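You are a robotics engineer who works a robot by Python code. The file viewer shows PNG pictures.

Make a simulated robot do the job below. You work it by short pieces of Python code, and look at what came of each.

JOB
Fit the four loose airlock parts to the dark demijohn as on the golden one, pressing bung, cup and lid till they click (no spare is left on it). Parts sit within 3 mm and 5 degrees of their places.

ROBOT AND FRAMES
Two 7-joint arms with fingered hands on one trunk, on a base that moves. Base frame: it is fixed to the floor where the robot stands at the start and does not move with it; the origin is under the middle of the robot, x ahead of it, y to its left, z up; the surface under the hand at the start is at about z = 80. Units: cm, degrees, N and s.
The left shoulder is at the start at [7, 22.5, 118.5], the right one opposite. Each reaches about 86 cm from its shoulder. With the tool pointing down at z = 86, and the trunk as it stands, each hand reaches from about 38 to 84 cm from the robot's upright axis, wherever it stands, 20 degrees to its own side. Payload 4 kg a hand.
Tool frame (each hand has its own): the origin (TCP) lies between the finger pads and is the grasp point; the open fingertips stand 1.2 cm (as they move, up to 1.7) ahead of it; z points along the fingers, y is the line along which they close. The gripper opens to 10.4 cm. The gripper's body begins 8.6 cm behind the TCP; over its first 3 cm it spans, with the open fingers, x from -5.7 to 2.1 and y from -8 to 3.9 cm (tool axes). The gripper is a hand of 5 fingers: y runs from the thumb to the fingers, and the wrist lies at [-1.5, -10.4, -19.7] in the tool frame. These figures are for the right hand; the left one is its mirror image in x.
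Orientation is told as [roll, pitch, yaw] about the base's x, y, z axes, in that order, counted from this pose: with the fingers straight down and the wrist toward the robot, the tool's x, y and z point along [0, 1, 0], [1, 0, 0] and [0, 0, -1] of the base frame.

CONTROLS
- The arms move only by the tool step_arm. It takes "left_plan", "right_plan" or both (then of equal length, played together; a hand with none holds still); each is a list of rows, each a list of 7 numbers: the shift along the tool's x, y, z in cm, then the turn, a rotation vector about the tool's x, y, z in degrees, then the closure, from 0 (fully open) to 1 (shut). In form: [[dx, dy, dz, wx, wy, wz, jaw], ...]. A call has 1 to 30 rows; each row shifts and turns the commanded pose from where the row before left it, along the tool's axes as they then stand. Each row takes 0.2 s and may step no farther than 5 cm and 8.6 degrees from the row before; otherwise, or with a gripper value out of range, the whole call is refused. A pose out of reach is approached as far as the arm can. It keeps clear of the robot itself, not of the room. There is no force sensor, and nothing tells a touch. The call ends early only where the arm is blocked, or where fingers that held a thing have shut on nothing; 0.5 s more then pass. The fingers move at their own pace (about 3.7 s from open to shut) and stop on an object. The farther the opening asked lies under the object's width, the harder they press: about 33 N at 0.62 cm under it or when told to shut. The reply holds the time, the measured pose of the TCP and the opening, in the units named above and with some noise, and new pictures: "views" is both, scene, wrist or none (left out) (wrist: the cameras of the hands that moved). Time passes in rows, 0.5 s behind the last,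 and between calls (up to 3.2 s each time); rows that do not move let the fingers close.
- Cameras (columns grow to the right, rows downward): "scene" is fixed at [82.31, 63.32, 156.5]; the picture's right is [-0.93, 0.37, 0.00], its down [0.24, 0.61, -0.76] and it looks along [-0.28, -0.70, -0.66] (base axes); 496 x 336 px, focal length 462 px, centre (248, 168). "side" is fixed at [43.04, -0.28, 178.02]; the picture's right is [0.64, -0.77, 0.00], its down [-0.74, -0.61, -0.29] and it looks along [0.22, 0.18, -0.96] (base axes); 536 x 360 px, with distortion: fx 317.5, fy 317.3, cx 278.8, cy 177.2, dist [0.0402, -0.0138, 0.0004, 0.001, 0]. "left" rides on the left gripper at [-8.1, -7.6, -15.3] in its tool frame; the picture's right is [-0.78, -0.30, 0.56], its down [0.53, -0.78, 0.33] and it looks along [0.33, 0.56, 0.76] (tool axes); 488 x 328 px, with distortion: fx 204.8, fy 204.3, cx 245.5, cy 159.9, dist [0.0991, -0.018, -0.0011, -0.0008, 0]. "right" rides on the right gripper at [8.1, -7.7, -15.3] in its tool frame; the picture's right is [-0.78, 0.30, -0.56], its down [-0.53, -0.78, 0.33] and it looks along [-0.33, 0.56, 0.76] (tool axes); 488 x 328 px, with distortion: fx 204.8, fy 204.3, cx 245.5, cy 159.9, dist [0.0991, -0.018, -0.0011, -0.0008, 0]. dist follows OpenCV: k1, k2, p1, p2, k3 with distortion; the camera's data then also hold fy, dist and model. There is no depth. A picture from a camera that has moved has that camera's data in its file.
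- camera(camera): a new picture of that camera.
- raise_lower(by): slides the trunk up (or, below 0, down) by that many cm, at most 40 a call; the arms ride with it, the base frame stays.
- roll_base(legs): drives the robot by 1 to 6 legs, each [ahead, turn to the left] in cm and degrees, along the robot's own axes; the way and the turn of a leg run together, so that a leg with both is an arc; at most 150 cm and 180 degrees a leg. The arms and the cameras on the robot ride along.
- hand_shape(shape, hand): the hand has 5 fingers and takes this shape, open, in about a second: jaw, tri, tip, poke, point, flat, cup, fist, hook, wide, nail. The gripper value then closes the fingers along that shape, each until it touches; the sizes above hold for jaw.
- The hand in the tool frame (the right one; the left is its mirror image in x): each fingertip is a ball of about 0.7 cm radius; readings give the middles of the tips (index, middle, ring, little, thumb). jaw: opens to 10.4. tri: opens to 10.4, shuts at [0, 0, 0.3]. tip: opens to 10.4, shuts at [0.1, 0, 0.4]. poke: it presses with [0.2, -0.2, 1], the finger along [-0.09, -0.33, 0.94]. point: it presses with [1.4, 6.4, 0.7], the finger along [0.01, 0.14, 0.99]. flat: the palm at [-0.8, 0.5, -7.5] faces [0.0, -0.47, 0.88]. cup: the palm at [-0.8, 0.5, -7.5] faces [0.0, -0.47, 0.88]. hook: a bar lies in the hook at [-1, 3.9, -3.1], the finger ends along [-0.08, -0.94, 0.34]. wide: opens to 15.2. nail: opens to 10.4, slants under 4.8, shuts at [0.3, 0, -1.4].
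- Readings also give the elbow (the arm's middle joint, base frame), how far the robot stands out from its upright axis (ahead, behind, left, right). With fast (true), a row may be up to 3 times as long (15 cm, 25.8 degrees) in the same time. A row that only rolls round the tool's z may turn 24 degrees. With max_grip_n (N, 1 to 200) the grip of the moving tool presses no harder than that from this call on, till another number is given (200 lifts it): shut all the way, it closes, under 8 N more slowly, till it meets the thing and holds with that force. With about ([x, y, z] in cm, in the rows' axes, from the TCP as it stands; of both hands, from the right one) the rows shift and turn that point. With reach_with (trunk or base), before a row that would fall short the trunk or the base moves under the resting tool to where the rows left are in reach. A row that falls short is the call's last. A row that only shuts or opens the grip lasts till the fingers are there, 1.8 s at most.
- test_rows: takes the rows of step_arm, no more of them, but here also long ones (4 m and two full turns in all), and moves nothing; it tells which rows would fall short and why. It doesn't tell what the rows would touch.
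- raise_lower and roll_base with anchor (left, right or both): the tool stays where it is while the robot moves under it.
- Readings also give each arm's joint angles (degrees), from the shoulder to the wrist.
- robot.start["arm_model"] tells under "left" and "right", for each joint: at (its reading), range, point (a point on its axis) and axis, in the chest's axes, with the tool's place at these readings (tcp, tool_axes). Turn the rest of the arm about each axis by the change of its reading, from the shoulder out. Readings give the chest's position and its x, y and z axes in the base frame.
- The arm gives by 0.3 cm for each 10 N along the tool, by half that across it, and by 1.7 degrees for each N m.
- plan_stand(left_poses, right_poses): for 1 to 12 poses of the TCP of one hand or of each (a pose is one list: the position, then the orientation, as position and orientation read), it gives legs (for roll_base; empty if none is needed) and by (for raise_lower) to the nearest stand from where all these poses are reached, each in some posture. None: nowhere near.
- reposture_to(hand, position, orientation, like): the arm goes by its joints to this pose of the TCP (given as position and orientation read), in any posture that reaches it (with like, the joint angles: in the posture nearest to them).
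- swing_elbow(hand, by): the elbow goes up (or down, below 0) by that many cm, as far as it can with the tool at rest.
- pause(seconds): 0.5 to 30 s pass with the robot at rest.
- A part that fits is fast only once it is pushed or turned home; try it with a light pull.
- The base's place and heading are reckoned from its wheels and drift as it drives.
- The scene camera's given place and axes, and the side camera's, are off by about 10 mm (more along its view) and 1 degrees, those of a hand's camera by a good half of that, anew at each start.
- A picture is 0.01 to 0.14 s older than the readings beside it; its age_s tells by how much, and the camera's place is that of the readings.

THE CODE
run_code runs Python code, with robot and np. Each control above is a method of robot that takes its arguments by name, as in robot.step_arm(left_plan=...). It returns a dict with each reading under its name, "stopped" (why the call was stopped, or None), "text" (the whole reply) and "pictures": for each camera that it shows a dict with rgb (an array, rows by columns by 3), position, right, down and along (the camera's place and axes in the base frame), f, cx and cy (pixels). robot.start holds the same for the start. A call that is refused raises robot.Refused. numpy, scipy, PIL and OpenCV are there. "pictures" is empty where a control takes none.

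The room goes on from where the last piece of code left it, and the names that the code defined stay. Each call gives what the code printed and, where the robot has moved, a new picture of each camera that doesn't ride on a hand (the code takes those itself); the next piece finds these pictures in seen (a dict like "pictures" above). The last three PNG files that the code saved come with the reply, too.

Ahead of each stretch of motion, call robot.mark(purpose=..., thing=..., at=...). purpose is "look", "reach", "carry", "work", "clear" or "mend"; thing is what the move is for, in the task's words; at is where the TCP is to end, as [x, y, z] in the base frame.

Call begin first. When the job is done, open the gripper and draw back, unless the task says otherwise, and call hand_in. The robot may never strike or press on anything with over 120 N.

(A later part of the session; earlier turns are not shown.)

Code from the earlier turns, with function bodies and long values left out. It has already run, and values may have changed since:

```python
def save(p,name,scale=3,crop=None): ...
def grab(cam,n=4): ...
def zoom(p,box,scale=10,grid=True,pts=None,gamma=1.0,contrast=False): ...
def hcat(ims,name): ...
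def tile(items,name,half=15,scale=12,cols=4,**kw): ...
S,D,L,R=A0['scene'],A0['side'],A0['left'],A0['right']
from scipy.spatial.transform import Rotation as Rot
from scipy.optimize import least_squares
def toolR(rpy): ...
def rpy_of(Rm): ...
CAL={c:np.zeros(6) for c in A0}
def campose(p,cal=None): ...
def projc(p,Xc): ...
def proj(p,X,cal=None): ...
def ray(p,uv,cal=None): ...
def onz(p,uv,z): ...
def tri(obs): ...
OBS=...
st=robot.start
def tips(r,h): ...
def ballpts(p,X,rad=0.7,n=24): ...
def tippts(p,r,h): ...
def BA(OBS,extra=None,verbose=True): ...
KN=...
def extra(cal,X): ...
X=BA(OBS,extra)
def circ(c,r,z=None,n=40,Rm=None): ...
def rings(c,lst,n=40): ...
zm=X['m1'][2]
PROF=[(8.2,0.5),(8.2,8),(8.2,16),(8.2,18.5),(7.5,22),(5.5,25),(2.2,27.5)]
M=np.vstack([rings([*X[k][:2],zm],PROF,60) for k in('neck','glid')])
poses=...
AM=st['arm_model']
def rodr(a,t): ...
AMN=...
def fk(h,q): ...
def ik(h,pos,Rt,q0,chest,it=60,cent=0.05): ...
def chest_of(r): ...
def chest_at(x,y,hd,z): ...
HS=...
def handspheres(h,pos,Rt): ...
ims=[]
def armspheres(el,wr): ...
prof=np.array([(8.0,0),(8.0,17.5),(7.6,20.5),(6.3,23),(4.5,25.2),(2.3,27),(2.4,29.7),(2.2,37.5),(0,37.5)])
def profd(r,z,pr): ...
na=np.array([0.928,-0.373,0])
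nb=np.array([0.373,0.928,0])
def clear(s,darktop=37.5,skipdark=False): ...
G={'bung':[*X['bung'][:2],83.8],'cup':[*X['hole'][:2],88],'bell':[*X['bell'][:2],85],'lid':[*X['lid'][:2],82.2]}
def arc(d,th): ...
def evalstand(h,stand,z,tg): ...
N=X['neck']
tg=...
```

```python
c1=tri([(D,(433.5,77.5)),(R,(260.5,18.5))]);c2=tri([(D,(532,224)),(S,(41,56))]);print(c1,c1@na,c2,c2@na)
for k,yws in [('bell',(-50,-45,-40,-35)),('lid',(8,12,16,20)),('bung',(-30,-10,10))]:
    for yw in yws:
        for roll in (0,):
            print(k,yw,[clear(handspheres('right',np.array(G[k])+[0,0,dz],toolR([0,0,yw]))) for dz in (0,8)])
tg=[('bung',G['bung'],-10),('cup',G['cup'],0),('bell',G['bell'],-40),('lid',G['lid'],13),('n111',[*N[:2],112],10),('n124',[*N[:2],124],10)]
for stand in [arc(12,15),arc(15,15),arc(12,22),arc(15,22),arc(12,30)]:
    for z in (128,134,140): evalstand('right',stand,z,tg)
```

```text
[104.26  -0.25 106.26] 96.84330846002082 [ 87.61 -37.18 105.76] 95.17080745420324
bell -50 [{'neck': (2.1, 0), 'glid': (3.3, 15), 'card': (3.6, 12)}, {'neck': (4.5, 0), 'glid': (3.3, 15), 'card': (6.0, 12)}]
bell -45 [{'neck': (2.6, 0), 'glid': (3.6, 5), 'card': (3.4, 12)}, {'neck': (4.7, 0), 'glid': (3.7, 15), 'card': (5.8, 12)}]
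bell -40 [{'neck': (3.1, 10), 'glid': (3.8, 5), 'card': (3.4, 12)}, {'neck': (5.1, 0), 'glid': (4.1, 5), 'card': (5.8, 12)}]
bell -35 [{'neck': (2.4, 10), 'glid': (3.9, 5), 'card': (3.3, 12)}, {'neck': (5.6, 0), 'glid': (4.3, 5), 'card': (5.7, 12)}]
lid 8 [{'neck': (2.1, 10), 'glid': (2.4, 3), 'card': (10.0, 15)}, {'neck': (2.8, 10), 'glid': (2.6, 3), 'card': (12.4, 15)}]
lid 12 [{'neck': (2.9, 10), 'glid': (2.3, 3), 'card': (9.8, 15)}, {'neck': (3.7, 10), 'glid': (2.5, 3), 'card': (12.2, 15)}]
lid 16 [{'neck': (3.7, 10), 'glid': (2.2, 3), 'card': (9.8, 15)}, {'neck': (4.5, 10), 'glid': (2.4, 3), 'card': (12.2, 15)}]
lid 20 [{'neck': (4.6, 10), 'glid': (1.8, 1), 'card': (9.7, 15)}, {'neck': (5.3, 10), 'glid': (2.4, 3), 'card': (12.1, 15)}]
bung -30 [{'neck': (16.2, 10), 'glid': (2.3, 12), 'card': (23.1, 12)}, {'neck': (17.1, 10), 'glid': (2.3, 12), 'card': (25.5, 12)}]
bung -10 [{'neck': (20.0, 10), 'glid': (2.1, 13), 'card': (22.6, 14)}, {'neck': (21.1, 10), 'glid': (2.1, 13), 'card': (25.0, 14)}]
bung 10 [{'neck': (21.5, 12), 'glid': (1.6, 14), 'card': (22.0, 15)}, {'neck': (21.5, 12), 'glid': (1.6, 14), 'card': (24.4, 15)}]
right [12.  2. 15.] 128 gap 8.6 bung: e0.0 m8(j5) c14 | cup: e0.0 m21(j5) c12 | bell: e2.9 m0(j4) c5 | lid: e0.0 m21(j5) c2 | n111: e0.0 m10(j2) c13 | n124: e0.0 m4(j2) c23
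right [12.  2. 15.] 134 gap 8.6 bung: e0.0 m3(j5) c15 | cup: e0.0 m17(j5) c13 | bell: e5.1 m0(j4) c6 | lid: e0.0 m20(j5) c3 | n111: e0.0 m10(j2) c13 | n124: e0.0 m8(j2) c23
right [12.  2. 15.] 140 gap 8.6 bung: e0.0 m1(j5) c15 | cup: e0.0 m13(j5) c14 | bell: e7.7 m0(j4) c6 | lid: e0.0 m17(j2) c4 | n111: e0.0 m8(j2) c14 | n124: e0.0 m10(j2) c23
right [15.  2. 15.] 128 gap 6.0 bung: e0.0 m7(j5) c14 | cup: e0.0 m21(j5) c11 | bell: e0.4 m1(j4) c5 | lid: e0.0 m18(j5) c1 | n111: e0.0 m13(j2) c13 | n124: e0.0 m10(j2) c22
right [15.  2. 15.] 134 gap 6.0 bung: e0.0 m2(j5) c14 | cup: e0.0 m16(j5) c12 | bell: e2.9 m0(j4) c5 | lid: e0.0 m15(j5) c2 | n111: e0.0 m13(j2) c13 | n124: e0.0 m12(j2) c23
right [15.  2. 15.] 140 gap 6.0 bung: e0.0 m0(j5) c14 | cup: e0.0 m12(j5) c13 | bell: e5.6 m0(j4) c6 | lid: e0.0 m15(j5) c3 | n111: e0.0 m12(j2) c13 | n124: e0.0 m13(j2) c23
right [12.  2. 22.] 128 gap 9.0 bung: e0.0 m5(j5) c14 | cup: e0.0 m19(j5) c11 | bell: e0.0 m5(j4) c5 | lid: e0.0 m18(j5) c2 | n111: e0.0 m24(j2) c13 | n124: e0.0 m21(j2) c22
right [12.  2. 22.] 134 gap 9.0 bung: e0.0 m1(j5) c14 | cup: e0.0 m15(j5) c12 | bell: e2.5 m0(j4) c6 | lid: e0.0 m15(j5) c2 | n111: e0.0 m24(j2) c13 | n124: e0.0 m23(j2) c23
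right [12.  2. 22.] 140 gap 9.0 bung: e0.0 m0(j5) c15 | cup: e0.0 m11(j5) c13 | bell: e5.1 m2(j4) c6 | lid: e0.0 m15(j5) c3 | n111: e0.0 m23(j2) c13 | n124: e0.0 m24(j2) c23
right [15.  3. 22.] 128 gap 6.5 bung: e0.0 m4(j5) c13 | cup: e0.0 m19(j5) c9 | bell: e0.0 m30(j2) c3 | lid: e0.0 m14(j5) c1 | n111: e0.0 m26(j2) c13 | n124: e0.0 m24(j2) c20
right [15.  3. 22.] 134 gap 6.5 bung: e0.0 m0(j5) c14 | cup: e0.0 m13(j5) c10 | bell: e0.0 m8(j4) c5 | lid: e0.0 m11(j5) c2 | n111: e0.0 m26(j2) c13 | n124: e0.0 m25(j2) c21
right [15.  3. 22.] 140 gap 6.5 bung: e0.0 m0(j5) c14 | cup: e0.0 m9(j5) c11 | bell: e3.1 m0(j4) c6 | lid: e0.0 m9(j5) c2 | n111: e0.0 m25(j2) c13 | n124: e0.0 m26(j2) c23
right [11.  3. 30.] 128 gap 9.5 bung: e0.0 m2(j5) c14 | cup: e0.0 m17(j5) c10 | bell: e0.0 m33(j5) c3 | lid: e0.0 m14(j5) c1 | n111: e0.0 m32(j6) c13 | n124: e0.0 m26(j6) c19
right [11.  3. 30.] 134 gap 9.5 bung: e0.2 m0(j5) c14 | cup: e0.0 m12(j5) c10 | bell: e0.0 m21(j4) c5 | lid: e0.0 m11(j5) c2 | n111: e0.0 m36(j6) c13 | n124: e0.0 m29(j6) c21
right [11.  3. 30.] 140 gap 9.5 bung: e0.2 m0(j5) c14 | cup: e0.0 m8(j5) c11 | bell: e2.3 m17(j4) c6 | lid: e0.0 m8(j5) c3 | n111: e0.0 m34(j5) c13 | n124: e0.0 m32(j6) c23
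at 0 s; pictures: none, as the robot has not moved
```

```python
robot.mark(purpose='reach',thing='bung',at=[59.0,0.6,84.0])
r=robot.hand_shape(shape='tri',hand='right'); print(r['text'])
from scipy.interpolate import PchipInterpolator
CMD={'p':np.array([48.55,-5.40,119.6]),'R':toolR([0,0,0]),'j':0.0}
def path(wps,n,ease=True,start=None):
    # wps: (pos,rpy,jaw); smooth path from the commanded pose
    c=start or CMD
    W=np.array([[*c['p'],*rpy_of(c['R']),c['j']]]+[[*p,*o,j] for p,o,j in wps],float)
    seg=np.sqrt((np.diff(W[:,:3],axis=0)**2).sum(1)+(0.45*np.linalg.norm(np.diff(W[:,3:6],axis=0),axis=1))**2)+1e-3
    s=np.r_[0,np.cumsum(seg)];f=PchipInterpolator(s/s[-1],W)
    t=np.arange(1,n+1)/n
    if ease: t=0.35*t+0.65*(3*t**2-2*t**3)
    return f(np.clip(t,0,1))
def rows_of(Pth):
    p=CMD['p'].copy();Rm=CMD['R'].copy();rows=[]
    for w in Pth:
        Rn=toolR(w[3:6]); rows.append([*map(float,Rm.T@(w[:3]-p)),*map(float,Rot.from_matrix(Rm.T@Rn).as_rotvec(degrees=True)),float(np.clip(w[6],0,1))]); p=w[:3].copy();Rm=Rn
    return rows
LOG=[]
def show(r):
    print('t',r['time'],'stop',r['stopped'],'| pos',r['right_position'],'rpy',r['right_orientation'],'w',r['right_width'],'| cmd',CMD['p'],rpy_of(CMD['R']),'diff',np.array(r['right_position'])-CMD['p'])
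    print('  tips',r['right_fingertips'],'\n  q',r['right_joint angles'],'el',r['right_elbow'],'chest',r['chest position'])
def go(Pth,**kw):
    global r
    Pth=np.array(Pth,float);rows=rows_of(Pth); r=robot.step_arm(right_plan=rows,**kw)
    CMD.update(p=Pth[-1,:3].copy(),R=toolR(Pth[-1,3:6]),j=Pth[-1,6]); LOG.append((dict(CMD),r)); show(r)
    extra_=[l for l in r['text'].split('\n') if not l.startswith(('time','left_','right_','trunk','robot x','stands','chest'))]
    if extra_: print(extra_)
    return r
def check(Pth,darktop=37.5,skipdark=False,test=True):
    q=r['right_joint angles'];ch=chest_of(r);T=np.array(r['right_fingertips'])
    for i,w in enumerate(Pth):
        Rt=toolR(w[3:6]);q,e,pts=ik('right',w[:3],Rt,q,ch,it=16)
        s=np.vstack([handspheres('right',w[:3],Rt),np.c_[T[2:4]@Rt.T+w[:3],[1.3,1.3]],armspheres(pts[3],pts[5])])
        m=np.minimum(q-AMN['right']['rng'][:,0],AMN['right']['rng'][:,1]-q)
        print(i,w,'e%.1f'%e,'m%.0f j%d'%(m.min(),m.argmin()+1),clear(s,darktop,skipdark))
    rw=np.array(rows_of(Pth));print('max step',np.linalg.norm(rw[:,:3],axis=1).max(),np.linalg.norm(rw[:,3:6],axis=1).max())
    if test: print(robot.test_rows(right_plan=rw.tolist())['text'])
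Pth=path([([56.5,0,101],[0,0,-25],0.33),([59.0,0.6,91],[0,0,-30],0.36)],12)
check(Pth)
```

```text
time: 0.9
left_position: [51.67, 32.64, 124.39]
left_orientation: [0.0, 0.1, 0.1]
left_width: 10.36
left_shape: jaw
left_fingertips: [[-0.52, 5.72, 0.31], [1.07, 5.94, 0.38], [2.76, 5.99, -0.01], [4.34, 5.75, -1.87], [0.1, -5.92, 0.2]]
left_joint angles: [88.8, 52.9, -37.0, 100.0, 70.3, -113.0, 32.7]
left_elbow: [27.81, 48.12, 119.76]
right_position: [48.56, -5.45, 119.61]
right_orientation: [0.0, 0.1, 0.1]
right_width: 10.21
right_shape: tri
right_fingertips: [[0.71, 5.8, 0.31], [-0.87, 5.88, 0.43], [-2.48, -0.8, -5.09], [-3.66, -1.02, -5.51], [0.01, -5.92, 0.17]]
right_joint angles: [104.9, 26.2, -67.7, 108.8, -105.5, 107.2, -103.7]
right_elbow: [36.15, -35.48, 127.02]
trunk travel left (down, up): [-68.0, 26.0]
robot x, y, heading: [0.22, -0.12, 0.0]
stands out: [59.2, 27.0, 56.1, 42.5]
chest position: [0.01, 0.11, 118.49]
chest axes: [[1.0, 0.0, -0.0001], [0.0, 1.0, -0.0001], [0.0001, 0.0001, 1.0]]
0 [ 49.12  -4.91 118.62   0.     0.    -2.06   0.03] e0.0 m12 j6 {'neck': (35.1, 12), 'glid': (18.0, 12), 'card': (40.0, 14)}
1 [ 49.98  -4.19 117.08   0.     0.    -5.1    0.08] e0.0 m15 j6 {'neck': (33.8, 12), 'glid': (16.9, 12), 'card': (39.1, 14)}
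2 [ 51.04  -3.34 115.02   0.     0.    -8.76   0.13] e0.0 m17 j6 {'neck': (32.1, 12), 'glid': (15.7, 12), 'card': (37.9, 14)}
3 [ 52.21  -2.44 112.52   0.     0.   -12.67   0.18] e0.0 m19 j6 {'neck': (30.4, 12), 'glid': (14.5, 12), 'card': (36.5, 14)}
4 [ 53.41  -1.58 109.68   0.     0.   -16.53   0.24] e0.0 m21 j6 {'neck': (28.8, 12), 'glid': (12.7, 12), 'card': (35.0, 13)}
5 [ 54.6   -0.85 106.61   0.     0.   -20.07   0.28] e0.0 m23 j6 {'neck': (27.5, 12), 'glid': (9.9, 12), 'card': (33.3, 13)}
6 [ 55.71  -0.29 103.44   0.     0.   -23.08   0.31] e0.0 m25 j6 {'neck': (24.4, 10), 'glid': (7.5, 12), 'card': (31.6, 13)}
7 [ 56.71   0.07 100.32   0.     0.   -25.48   0.33] e0.0 m27 j6 {'neck': (21.8, 10), 'glid': (5.3, 12), 'card': (29.9, 13)}
8 [ 57.55   0.32  97.31   0.     0.   -27.33   0.35] e0.0 m29 j6 {'neck': (19.8, 10), 'glid': (3.9, 12), 'card': (28.4, 13)}
9 [ 58.21   0.5   94.6    0.     0.   -28.67   0.36] e0.0 m29 j2 {'neck': (18.3, 10), 'glid': (3.1, 12), 'card': (27.0, 12)}
10 [ 58.7    0.58  92.43   0.     0.   -29.54   0.36] e0.0 m28 j2 {'neck': (17.5, 10), 'glid': (2.6, 12), 'card': (26.0, 12)}
11 [ 59.     0.6   91.     0.     0.   -30.     0.36] e0.0 m28 j2 {'neck': (17.1, 10), 'glid': (2.3, 12), 'card': (25.2, 12)}
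max step 3.403292782796164 3.919163129511685
every row is in reach
right fingertips at the last pose, as now bent (base frame): [[64.4, -1.6, 90.7], [63.6, -3.2, 90.6], [57.0, -1.2, 96.0], [56.3, -2.1, 96.6], [53.8, 3.5, 90.8]]
at 1 s; pictures: scene, side
```

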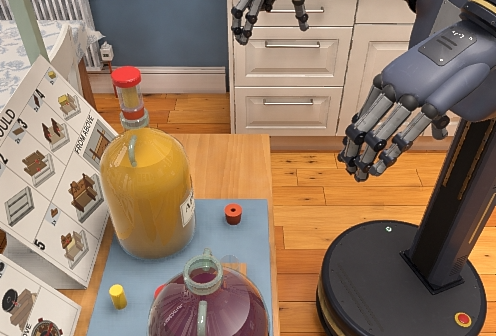

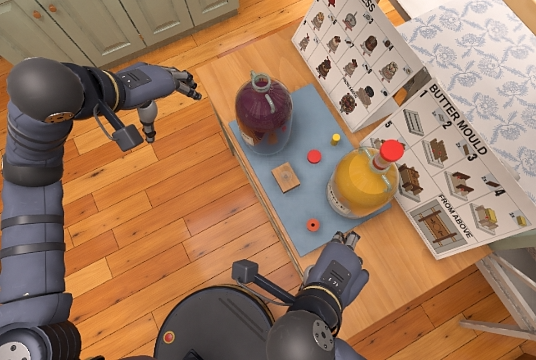

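```python
go(Pth)
def shot(cam,n=4):
    p=grab(cam,n);p['cam']=cam;p['r']=r;return p
R1=shot('right');S1=shot('scene');D1=shot('side');r1=r
def model():
    zm=X['m1'][2]
    return np.vstack([rings(X['bung'],[(1.9,0),(0.5,0),(1.55,-3.15)]),rings(X['bell'],[(1.2,0),(1.2,-4.4)]),rings(X['lid'],[(2.15,0),(2.15,-1.25)]),
    rings([*X['hole'][:2],X['b1'][2]],[(1.8,0),(1.8,5.4)]),rings(X['neck'],[(1.75,0),(2.35,0)]),np.array([X[k] for k in X])])
hcat([zoom(R1,(0,0,488,328),3,pts=np.vstack([proj(R1,model()),tippts(R1,r,'right')]))],'a.png')
hcat([zoom(S1,(180,120,290,240),7,pts=tippts(S1,r,'right')),zoom(D1,(260,170,360,290),7,pts=tippts(D1,r,'right'))],'b.png')
```

```text
t 3.8 stop None | pos [58.79, 0.59, 91.02] rpy [-0.2, -0.1, -29.9] w 6.57 | cmd [59.   0.6 91. ] [  0.   0. -30.] diff [-0.21 -0.01  0.02]
  tips [[0.85, 4.06, 0.41], [-0.93, 4.08, 0.38], [-2.57, -0.68, -5.47], [-3.66, -0.83, -6.17], [-0.08, -4.15, 0.32]] 
  q [87.7, 6.9, -101.0, 82.9, -126.2, 90.4, -70.4] el [39.8, -24.47, 116.85] chest [-0.03, 0.04, 118.63]
["right joints allow a turn about the tool's z of: [70.0, -80.0]"]
at 4 s; pictures: scene, side, a.png, b.png
```

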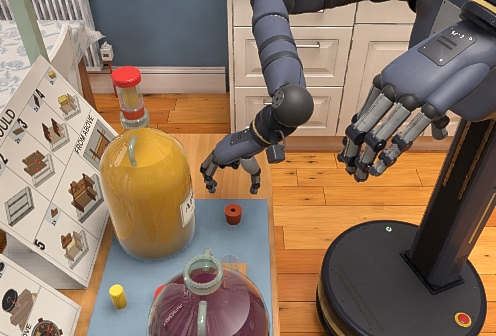

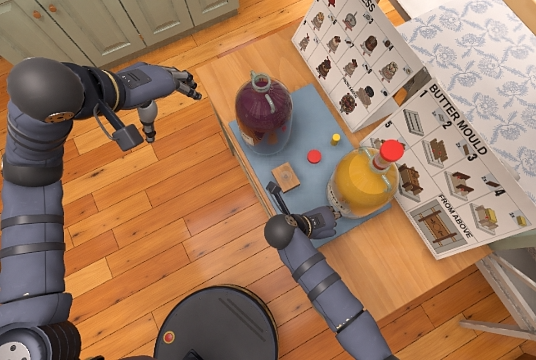

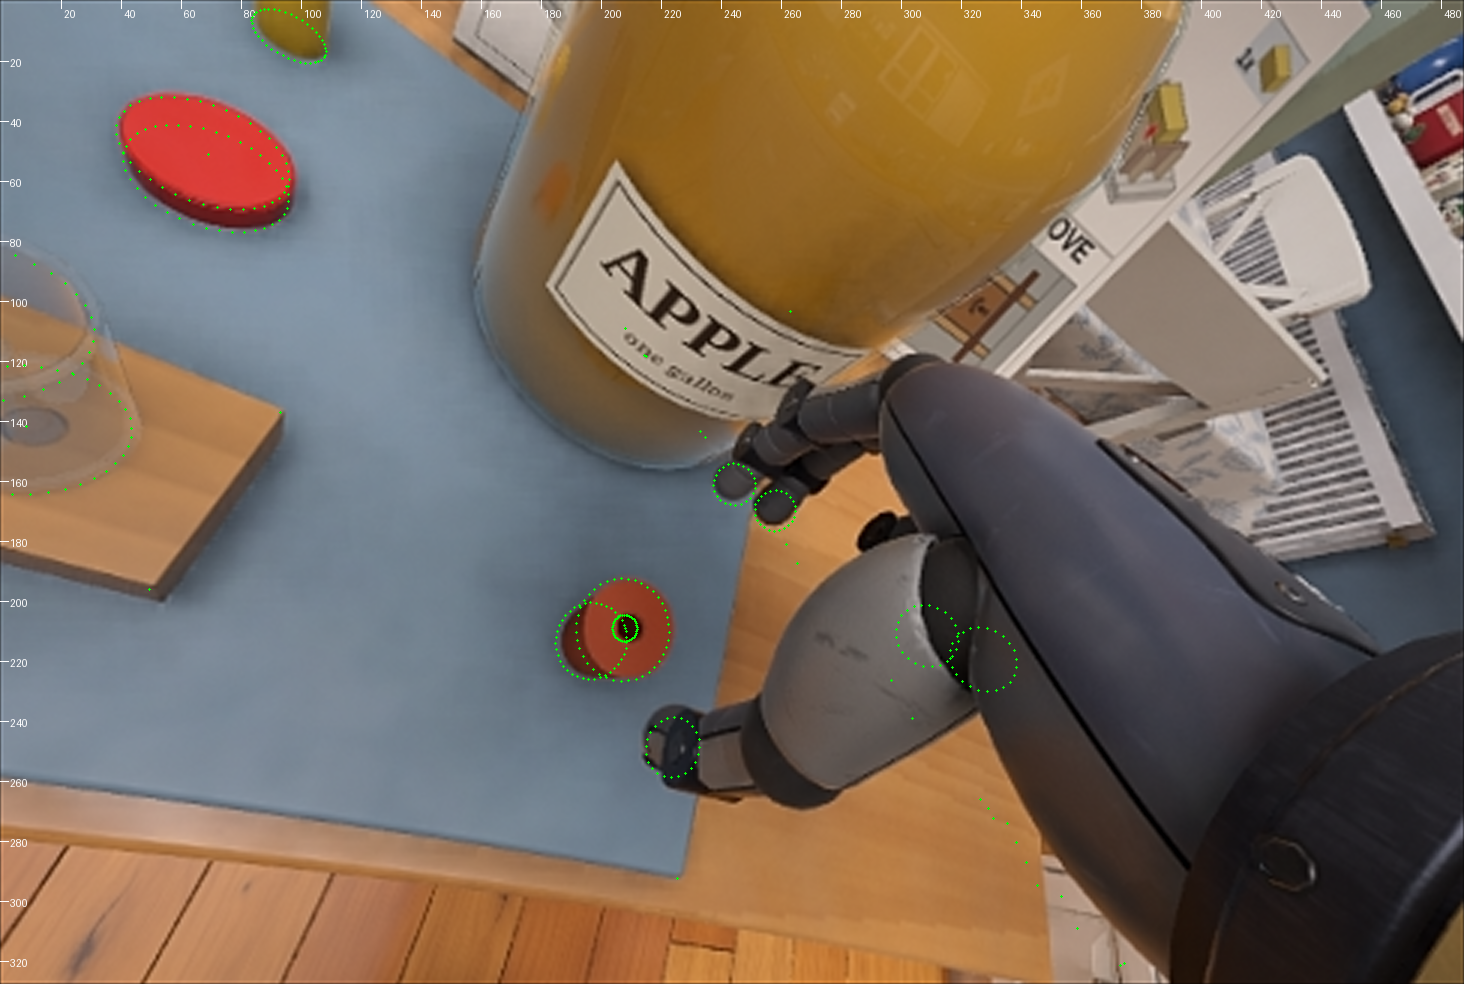

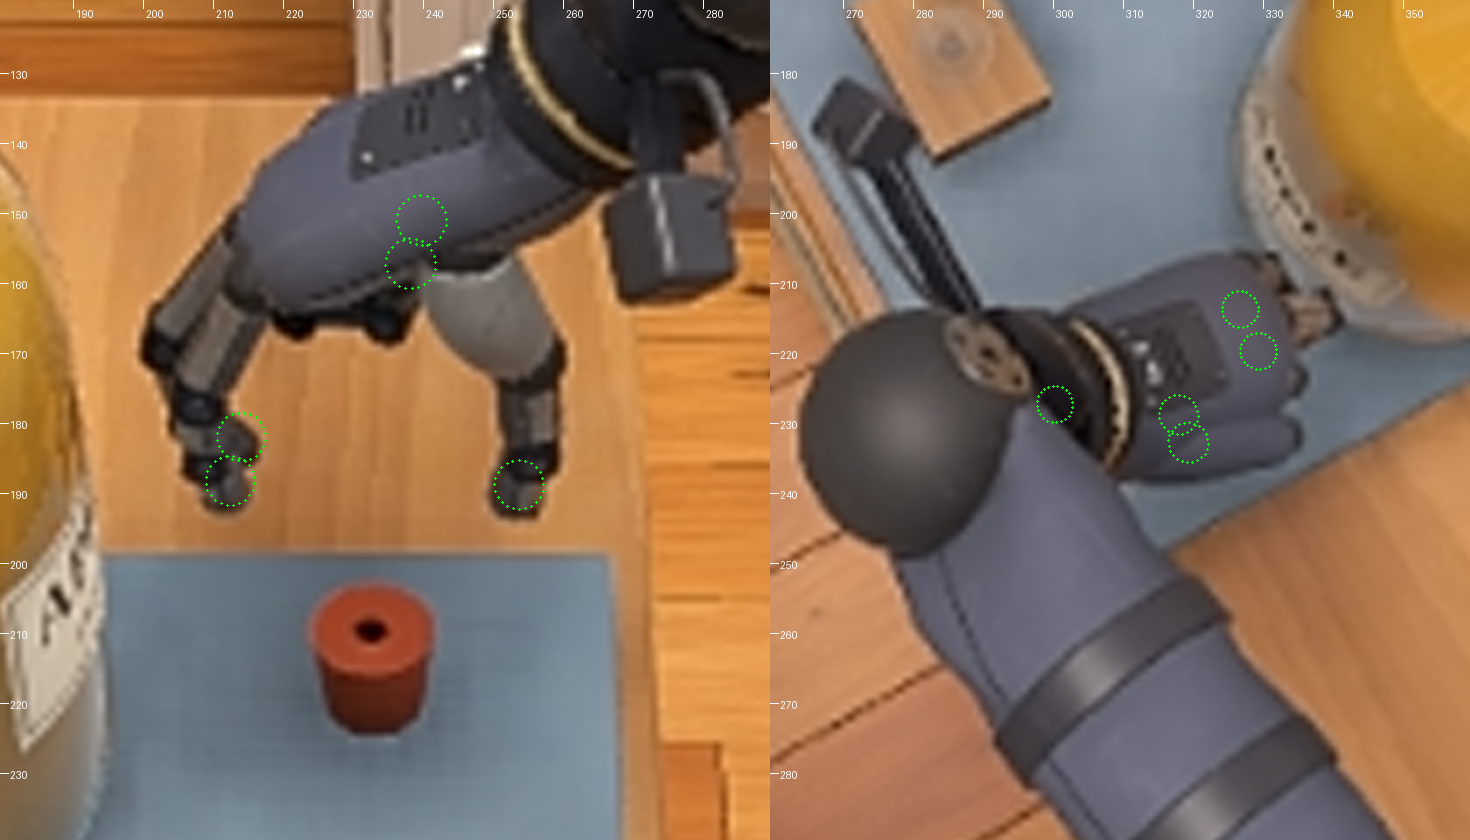

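```python
tile([(R1,208,209),(R1,227,291),(R1,94,137),(R1,50,195),(R1,12,141),(R1,244,160),(R1,257,168),(S1,212,186)],'a.png',half=14,scale=14)
def fit_edge(p,c,rad,chan,Rm=None,n=72,w=3.0,sel=None,sign=-1):
    # sub-pixel edge points along the outward normals of a projected circle
    C=circ(c,rad,n=n,Rm=Rm);uv=proj(p,C);tg=np.roll(uv,-1,0)-np.roll(uv,1,0);nr=np.c_[tg[:,1],-tg[:,0]];nr/=np.linalg.norm(nr,axis=1)[:,None]
    nr*=np.sign(((uv-uv.mean(0))*nr).sum(1))[:,None]
    from scipy.ndimage import map_coordinates
    img=chan(np.asarray(p['rgb'],float));s=np.arange(-w,w+.01,0.1);out=[]
    for i in range(n):
        q=uv[i]+s[:,None]*nr[i];v=map_coordinates(img,[q[:,1],q[:,0]],order=3,mode='nearest');g=sign*np.gradient(v,0.1);j=g.argmax()
        out.append([*q[j],*nr[i],g[j]])
    return np.array(out)
red=lambda a:a[...,0]
def centre_uv(p,c,rad,chan=red,w=3.0):
    E=fit_edge(p,c,rad,chan,w=w)
    f=lambda x:((proj(p,circ([x[0],x[1],c[2]],x[2],n=len(E)))-E[:,:2])*E[:,2:4]).sum(1)
    s=least_squares(f,[c[0],c[1],rad],loss='cauchy',f_scale=0.3);return proj(p,[s.x[0],s.x[1],c[2]]),s.x,np.median(np.abs(s.fun))
for p,k,rad in [(R1,'lid',2.15),(R1,'bung',1.9),(R,'lid',2.15),(R,'bung',1.9),(S,'bung',1.9),(D,'lid',2.15),(D,'bung',1.9),(L,'lid',2.15)]:
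    print(k,centre_uv(p,X[k],rad))
print(R1['position'],np.array(r['right_position'])+toolR(r['right_orientation'])@[8.1,-7.7,-15.3])
for i in range(3): print(robot.camera(camera='right')['pictures']['right']['position'])
```

```text
lid (array([70.6, 51.2]), array([76.85, 13.63,  2.17]), np.float64(0.683493093129627))
bung (array([210.17, 208.38]), array([59.08,  0.33,  1.9 ]), np.float64(0.17248371630022907))
lid (array([139.16,  98.77]), array([76.6 , 13.63,  2.03]), np.float64(0.24386476569248686))
bung (array([152.37, 176.43]), array([59.  ,  0.51,  1.86]), np.float64(0.18232585432019693))
bung (array([232.66, 209.01]), array([58.97,  0.51,  1.96]), np.float64(0.1202945815889833))
lid (array([313.78, 156.05]), array([76.73, 13.62,  1.99]), np.float64(0.10888389287895343))
bung (array([312.68, 224.25]), array([59.07,  0.54,  1.85]), np.float64(0.11217786786558637))
lid (array([355.97, 113.63]), array([76.95, 13.76,  2.27]), np.float64(0.10961073473243728))
[ 56.37  11.6  106.16] [ 56.16  11.51 106.28]
[ 56.37  11.6  106.16]
[ 56.37  11.6  106.16]
[ 56.37  11.6  106.16]
at 4 s; pictures: a.png
```

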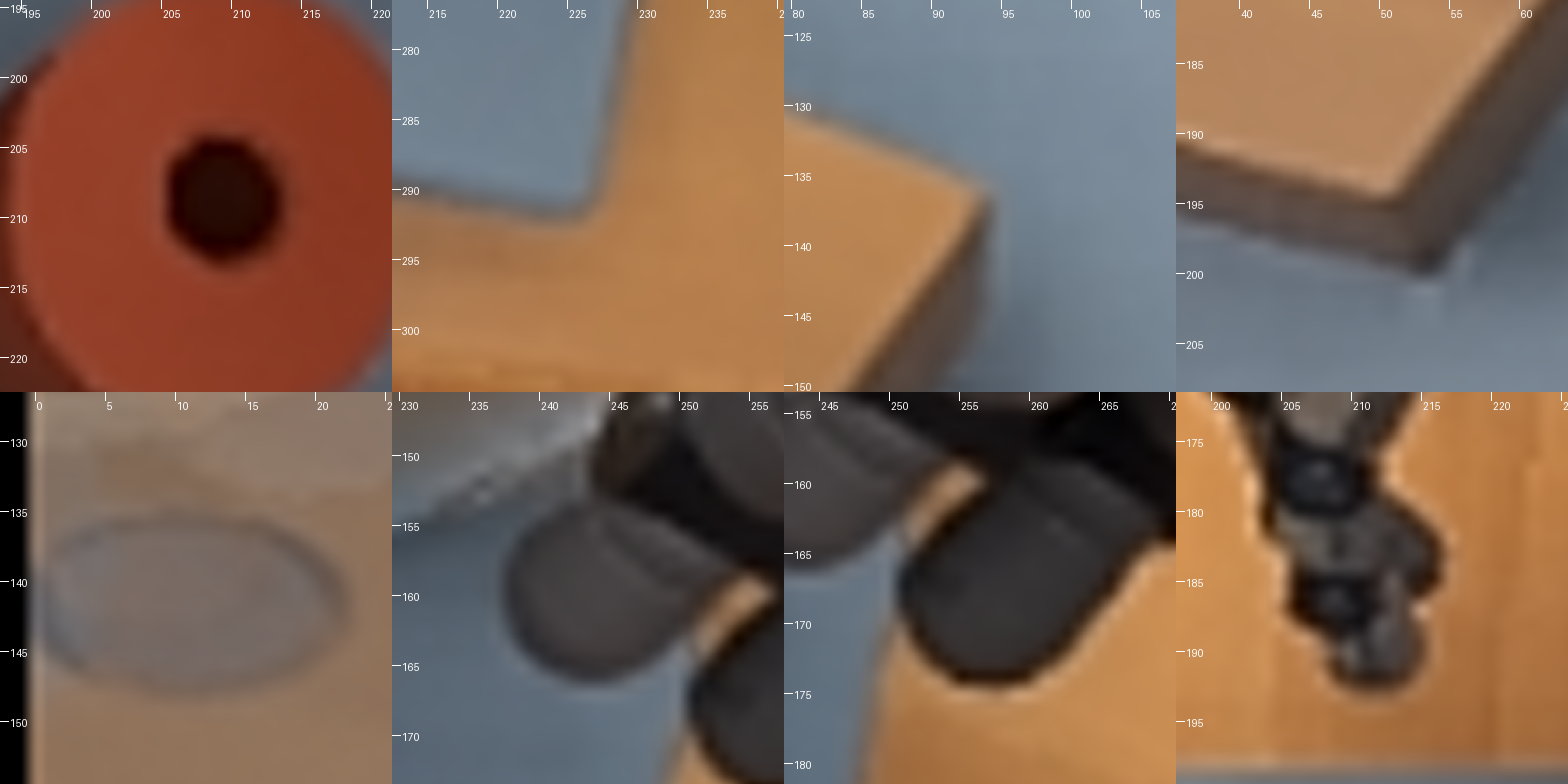

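```python
R['r']=st;L['r']=st
OBS['bung'].append((R1,(209.3,208.7)));OBS['m1'].append((R1,(226.7,292.0)));OBS['b3'].append((R1,(94.0,136.0)));OBS['b4'].append((R1,(50.8,195.0)));OBS['lid'].append((R1,(70.2,50.4)))
OBS['hole'].append((R1,(11.4,141.7)))
T1=tips(r1,'right')
KN=[k for k in KN if k[0] is not R]+[(S1,T1[0],(211.5,189.3),0.6),(S1,T1[1],(213.0,183.2),0.6),(S1,T1[4],(253.2,189.6),0.7)]
OFF=np.array([8.1,-7.7,-15.3])
def rawR(p):
    Rc=np.array([p['right'],p['down'],p['along']],float).T;U,_,Vt=np.linalg.svd(Rc);return U@Vt
RCT=Rot.from_matrix([toolR([0,0,0]).T@rawR(R),toolR([0,0,-30]).T@rawR(R1),toolR(st['right_orientation']).T@rawR(R),toolR(r1['right_orientation']).T@rawR(R1)])
print((RCT.mean().inv()*RCT).as_rotvec(degrees=True)); RCT=RCT.mean().as_matrix(); print(np.round(RCT.T,4).tolist())
def intool(p):
    q={k:v for k,v in p.items() if k!='adj'};q.update(position=OFF,right=RCT[:,0],down=RCT[:,1],along=RCT[:,2]);return q
f0=np.array(st['right_fingertips']);f1=np.array(r1['right_fingertips'])
KN+=[(intool(R),f0[0],(251.4,147.6),1.2),(intool(R),f0[1],(263.2,155.8),1.0),(intool(R),f0[4],(215,272.3),1.5),(intool(R1),f1[0],(243.3,160.0),0.7),(intool(R1),f1[1],(256.8,168.0),0.7),(intool(R1),f1[4],(223.3,246.5),1.5)]
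HP=[R,L,R1]
def BA(verbose=True):
    cams=list(CAL);keys=list(OBS);nk=24+3*len(keys)
    x0=np.concatenate([CAL[c] for c in cams]+[tri(OBS[k]) for k in keys]+[p.get('adj',np.zeros(6)) for p in HP])
    def un(x): return {c:x[6*i:6*i+6] for i,c in enumerate(cams)},{k:x[24+3*i:27+3*i] for i,k in enumerate(keys)}
    def f(x):
        cal,X=un(x);r=[]
        for i,p in enumerate(HP):
            p['adj']=x[nk+6*i:nk+6*i+6].copy(); r+=list(p['adj']/[.07,.07,.07,.12,.12,.12])
        for c in cams:
            s=np.array([.7,.7,1.2,.7,.7,.7]) if c in('scene','side') else np.array([.4,.4,.6,.4,.4,.4])
            r+=list(cal[c]/s)
        for k in keys:
            for p,uv in OBS[k]: r+=list((proj(p,X[k],cal)-uv)/0.35)
        r+=[(X[a][2]-X[b][2])/0.03 for a,b in [('m1','m2'),('m1','m3'),('m1','m4'),('b1','b2'),('b1','b3'),('b1','b4')]]
        r+=list(extra(cal,X));return np.array(r)
    s=least_squares(f,x0,loss='soft_l1',f_scale=2); f(s.x);cal,X=un(s.x); CAL.update(cal)
    sd=np.sqrt(np.diag(np.linalg.inv(s.jac.T@s.jac))); sc,sx=un(sd)
    if verbose:
        for c in cams: print(c,cal[c],sc[c])
        for k in keys: print(k,X[k],sx[k],[list(np.round(proj(p,X[k])-uv,1).tolist()) for p,uv in OBS[k]])
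        print([p['adj'] for p in HP]);print([np.round(proj(p,Xk)-uv,1).tolist() for p,Xk,uv,s_ in KN])
    return X
X=BA();zm=X['m1'][2]
```

```text
[[-0.09 -0.09  0.04]
 [ 0.11  0.13 -0.17]
 [-0.07 -0.    0.15]
 [ 0.04 -0.04 -0.02]]
[[-0.7754, 0.2963, -0.5576], [-0.5354, -0.7767, 0.3318], [-0.3349, 0.5558, 0.7609]]
scene [ 0.72 -0.22  1.44 -1.22  0.47  0.01] [0.22 0.24 0.2  0.16 0.15 0.17]
side [ 0.02 -0.11  0.41 -0.6  -0.39 -0.1 ] [0.24 0.22 0.17 0.17 0.17 0.15]
left [ 0.05  0.26  0.16 -0.05 -0.06 -0.15] [0.12 0.13 0.17 0.22 0.19 0.17]
right [ 0.37 -0.1   0.03 -0.09  0.36  0.35] [0.08 0.08 0.1  0.18 0.2  0.18]
bung [58.95  0.67 84.47] [0.07 0.1  0.15] [[-0.2, 0.1], [-0.1, -0.1], [-0.1, -0.2], [0.3, 0.1], [-0.0, -0.1]]
bell [85.01 11.81 85.67] [0.11 0.11 0.17] [[0.2, 0.1], [0.1, -0.1], [-0.0, 0.0], [-0.0, -0.2]]
lid [76.72 13.74 82.54] [0.18 0.1  0.24] [[-0.2, 0.2], [0.2, -0.0], [-0.2, 0.2], [0.1, -0.1]]
m1 [49.76 -2.35 81.31] [0.09 0.11 0.16] [[-0.2, 0.2], [-0.1, 0.0], [0.0, -0.0], [0.0, 0.1]]
m2 [68.1  43.13 81.31] [0.18 0.15 0.16] [[-0.0, -0.1], [-0.1, 0.1]]
m3 [97.87 31.14 81.31] [0.24 0.17 0.16] [[-0.1, 0.0], [0.1, -0.0]]
m4 [ 79.14 -14.51  81.31] [0.16 0.15 0.16] [[-0.0, 0.1], [0.0, -0.1]]
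b1 [64.14 20.96 83.68] [0.11 0.09 0.15] [[-0.0, -0.1], [-0.2, 0.1], [0.1, -0.5]]
b2 [69.72 18.78 83.68] [0.12 0.09 0.15] [[0.1, -0.3], [0.0, -0.1], [0.2, 0.3]]
b3 [66.73 11.4  83.68] [0.09 0.08 0.15] [[0.2, -0.2], [-0.1, -0.1], [-0.2, 0.1], [0.1, 0.1]]
b4 [61.18 13.62 83.68] [0.08 0.08 0.14] [[0.0, -0.2], [-0.0, 0.0], [-0.2, -0.1], [-0.1, -0.0], [0.0, 0.1]]
hole [65.49 16.18 83.62] [0.12 0.09 0.25] [[0.2, 0.3], [0.2, 0.3], [0.1, 0.1], [-0.1, -0.1]]
neck [ 73.84  31.15 110.76] [0.11 0.08 0.13] [[-0.1, -0.1], [0.1, 0.3], [-0.3, 0.2]]
glid [ 74.85  -2.58 118.54] [0.1 0.1 0.1] [[-0.0, 0.0], [-0.2, -0.0], [0.1, 0.0]]
[array([ 0.  , -0.03,  0.01, -0.03, -0.04, -0.04]), array([-0.01,  0.  , -0.01, -0.  , -0.  ,  0.01]), array([-0.07, -0.01,  0.03, -0.01,  0.06, -0.03])]
[[1.0, 0.1], [0.3, 0.6], [0.8, -0.5], [-0.7, -0.2], [-0.2, -0.7], [-0.6, -0.1], [1.0, 0.3], [0.3, 0.3], [0.1, -0.1], [1.0, -0.7], [0.4, -0.3], [0.5, -0.4], [0.1, -0.0], [-0.7, 0.1], [-0.7, 0.4], [-0.6, -2.0], [0.2, -0.4], [0.1, 0.3], [-0.3, -0.8]]
at 4 s; pictures: none, as the robot has not moved
```

```python
g=[58.95,0.68,84.1]
Pth=path([(g,[0,0,-30],0.46)],6)
Pth=np.vstack([Pth,[[*g,0,0,-30,0.48],[*g,0,0,-30,0.62],[*g,0,0,-30,0.8]]])
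go(Pth,max_grip_n=25)
R2=shot('right');S2=shot('scene');r2=r
hcat([zoom(R2,(180,150,300,270),7,pts=np.vstack([proj(R2,model()),tippts(R2,r,'right')])),zoom(S2,(200,180,265,240),12,pts=np.vstack([proj(S2,model()),tippts(S2,r,'right')]))],'a.png')
```

```text
t 7.2 stop None | pos [58.82, 0.63, 84.18] rpy [-0.2, -0.1, -29.9] w 2.87 | cmd [58.95  0.68 84.1 ] [  0.   0. -30.] diff [-0.13 -0.05  0.08]
  tips [[0.71, 2.17, 0.45], [-0.79, 2.34, 0.3], [-2.53, -0.74, -6.21], [-3.6, -0.7, -6.67], [0.05, -1.95, 0.18]] 
  q [81.7, 5.1, -105.4, 78.3, -130.9, 85.0, -67.9] el [39.82, -23.49, 113.07] chest [-0.04, 0.05, 118.62]
["right joints allow a turn about the tool's z of: [60.0, -80.0]"]
at 7 s; pictures: scene, side, a.png
```

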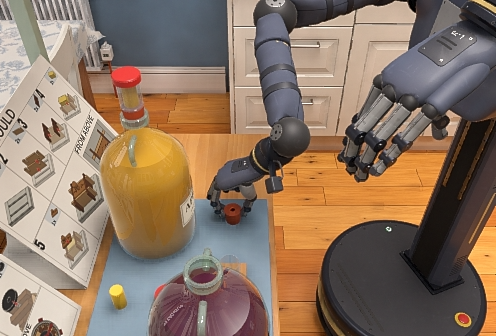

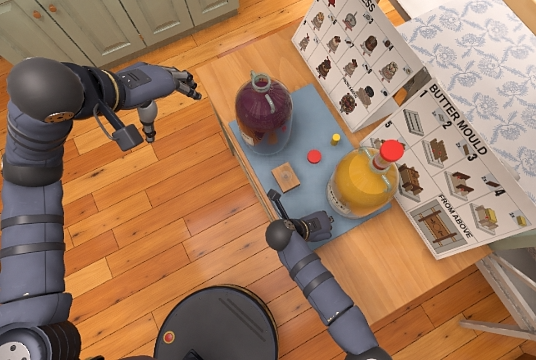

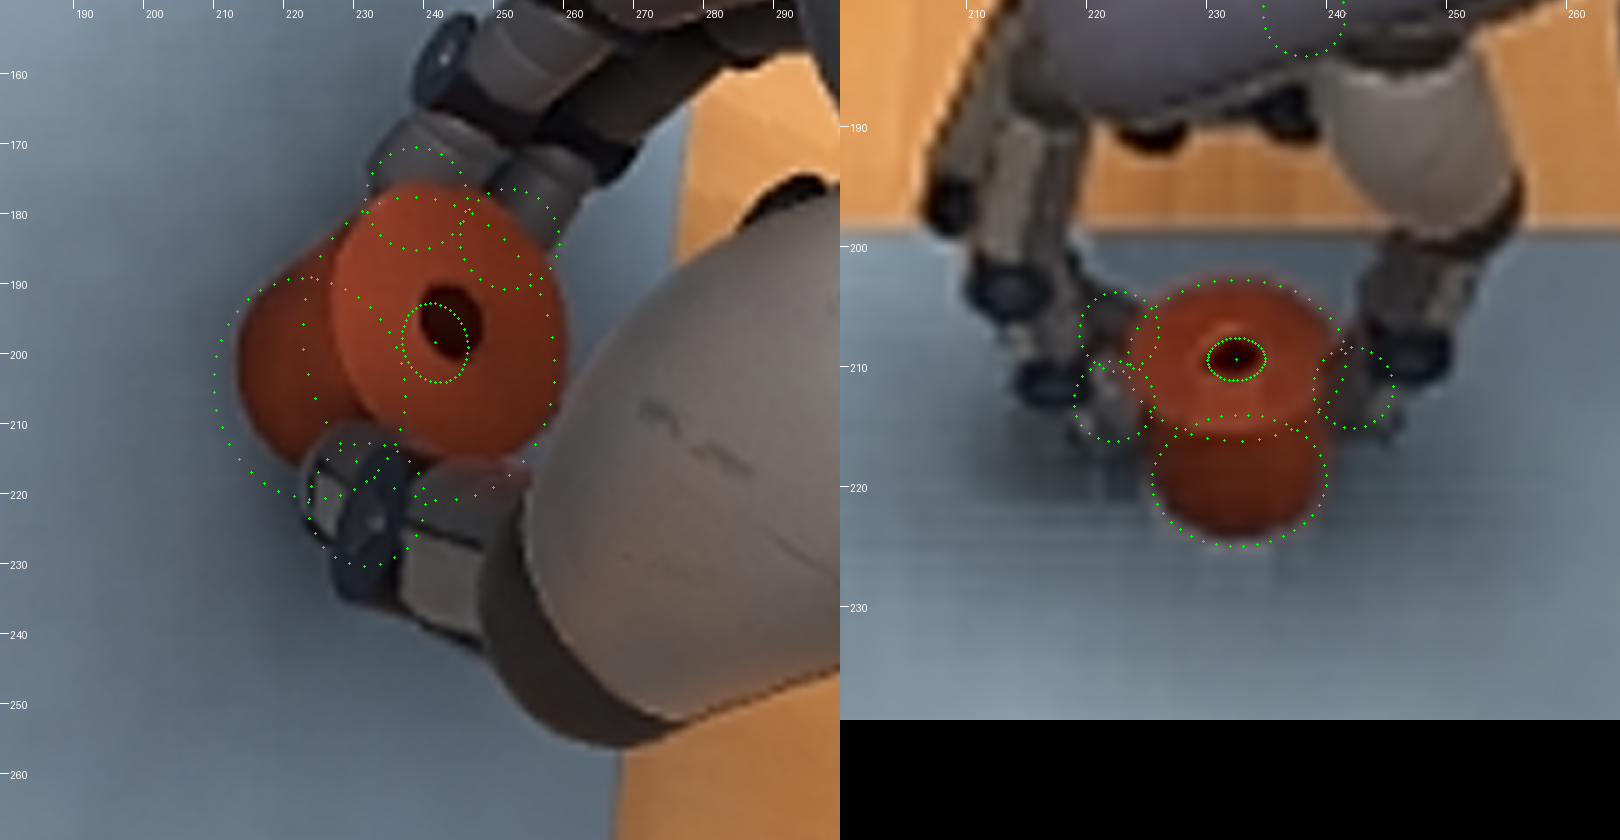

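```python
robot.mark(purpose='carry',thing='bung',at=[73.8,31.15,112.4])
Pth=path([([58.9,0.65,88],[0,0,-30],0.8),([58.0,-0.5,106],[0,0,-27],0.8)],9)
go(Pth)
R3=shot('right');S3=shot('scene');r3=r
if r['right_width']>2.4:
    r=robot.raise_lower(by=13.5); print(r['text'])
    r=robot.roll_base(legs=[[13,30]]); print(r['text'])
R4=shot('right');S4=shot('scene');D4=shot('side');r4=r
hcat([zoom(R4,(0,0,488,328),3,pts=np.vstack([proj(R4,model())]))],'a.png')
hcat([zoom(R3,(0,0,488,328),3,pts=np.vstack([proj(R3,model())]))],'b.png')
```

```text
t 9.6 stop None | pos [58.09, -0.56, 106.29] rpy [0.1, 0.2, -27.3] w 2.81 | cmd [ 58.   -0.5 106. ] [  0.   0. -27.] diff [ 0.09 -0.06  0.29]
  tips [[0.71, 2.17, 0.45], [-0.89, 2.31, 0.28], [-2.46, -0.38, -6.61], [-3.74, -0.51, -7.03], [0.09, -1.93, 0.17]] 
  q [101.5, 11.1, -91.5, 88.1, -114.8, 99.3, -79.1] el [39.13, -26.94, 125.19] chest [0.01, -0.05, 118.42]
["right joints allow a turn about the tool's z of: [80.0, -80.0]"]
time: 11.8
left_position: [51.75, 32.7, 137.77]
left_orientation: [0.0, 0.1, 0.1]
left_width: 10.36
left_shape: jaw
left_fingertips: [[-0.52, 5.72, 0.31], [1.07, 5.94, 0.38], [2.76, 5.99, -0.01], [4.34, 5.75, -1.87], [0.1, -5.92, 0.2]]
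left_joint angles: [88.6, 52.9, -36.9, 100.2, 70.3, -113.0, 32.7]
left_elbow: [27.94, 48.08, 133.15]
right_position: [58.14, -0.5, 119.53]
right_orientation: [0.0, 0.2, -26.8]
right_width: 2.74
right_shape: tri
right_fingertips: [[0.85, 2.24, 0.45], [-0.89, 2.31, 0.28], [-2.46, -0.38, -6.61], [-3.74, -0.51, -7.03], [0.09, -1.93, 0.17]]
right_joint angles: [100.7, 11.2, -90.9, 88.2, -115.7, 99.4, -79.8]
right_elbow: [39.36, -26.81, 137.95]
trunk travel left (down, up): [-81.5, 12.5]
robot x, y, heading: [0.22, -0.12, 0.0]
stands out: [63.5, 27.0, 56.2, 32.8]
chest position: [0.05, -0.06, 132.03]
chest axes: [[1.0, 0.0, -0.0006], [0.0, 1.0, -0.0003], [0.0006, 0.0003, 1.0]]
time: 14.1
left_position: [40.8, 57.62, 137.73]
left_orientation: [-0.2, 0.1, 30.2]
left_width: 10.36
left_shape: jaw
left_fingertips: [[-0.52, 5.72, 0.31], [1.07, 5.94, 0.38], [2.76, 5.99, -0.01], [4.34, 5.75, -1.87], [0.1, -5.92, 0.2]]
left_joint angles: [88.6, 52.9, -36.9, 100.2, 70.3, -113.1, 32.7]
left_elbow: [12.32, 58.77, 133.3]
right_position: [63.06, 32.07, 119.35]
right_orientation: [-0.1, 0.2, 3.4]
right_width: 2.78
right_shape: tri
right_fingertips: [[0.95, 2.24, 0.41], [-0.83, 2.35, 0.34], [-2.46, -0.38, -6.61], [-3.74, -0.51, -7.03], [0.09, -1.93, 0.17]]
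right_joint angles: [100.7, 11.3, -90.9, 88.3, -115.7, 99.4, -79.7]
right_elbow: [59.89, -0.34, 138.05]
trunk travel left (down, up): [-81.5, 12.5]
robot x, y, heading: [12.68, 3.35, 30.3]
stands out: [63.6, 27.0, 56.2, 32.7]
chest position: [12.61, 3.51, 131.99]
chest axes: [[0.8646, 0.5025, -0.001], [-0.5025, 0.8646, -0.0009], [0.0004, 0.0013, 1.0]]
at 14 s; pictures: scene, side, a.png, b.png
```

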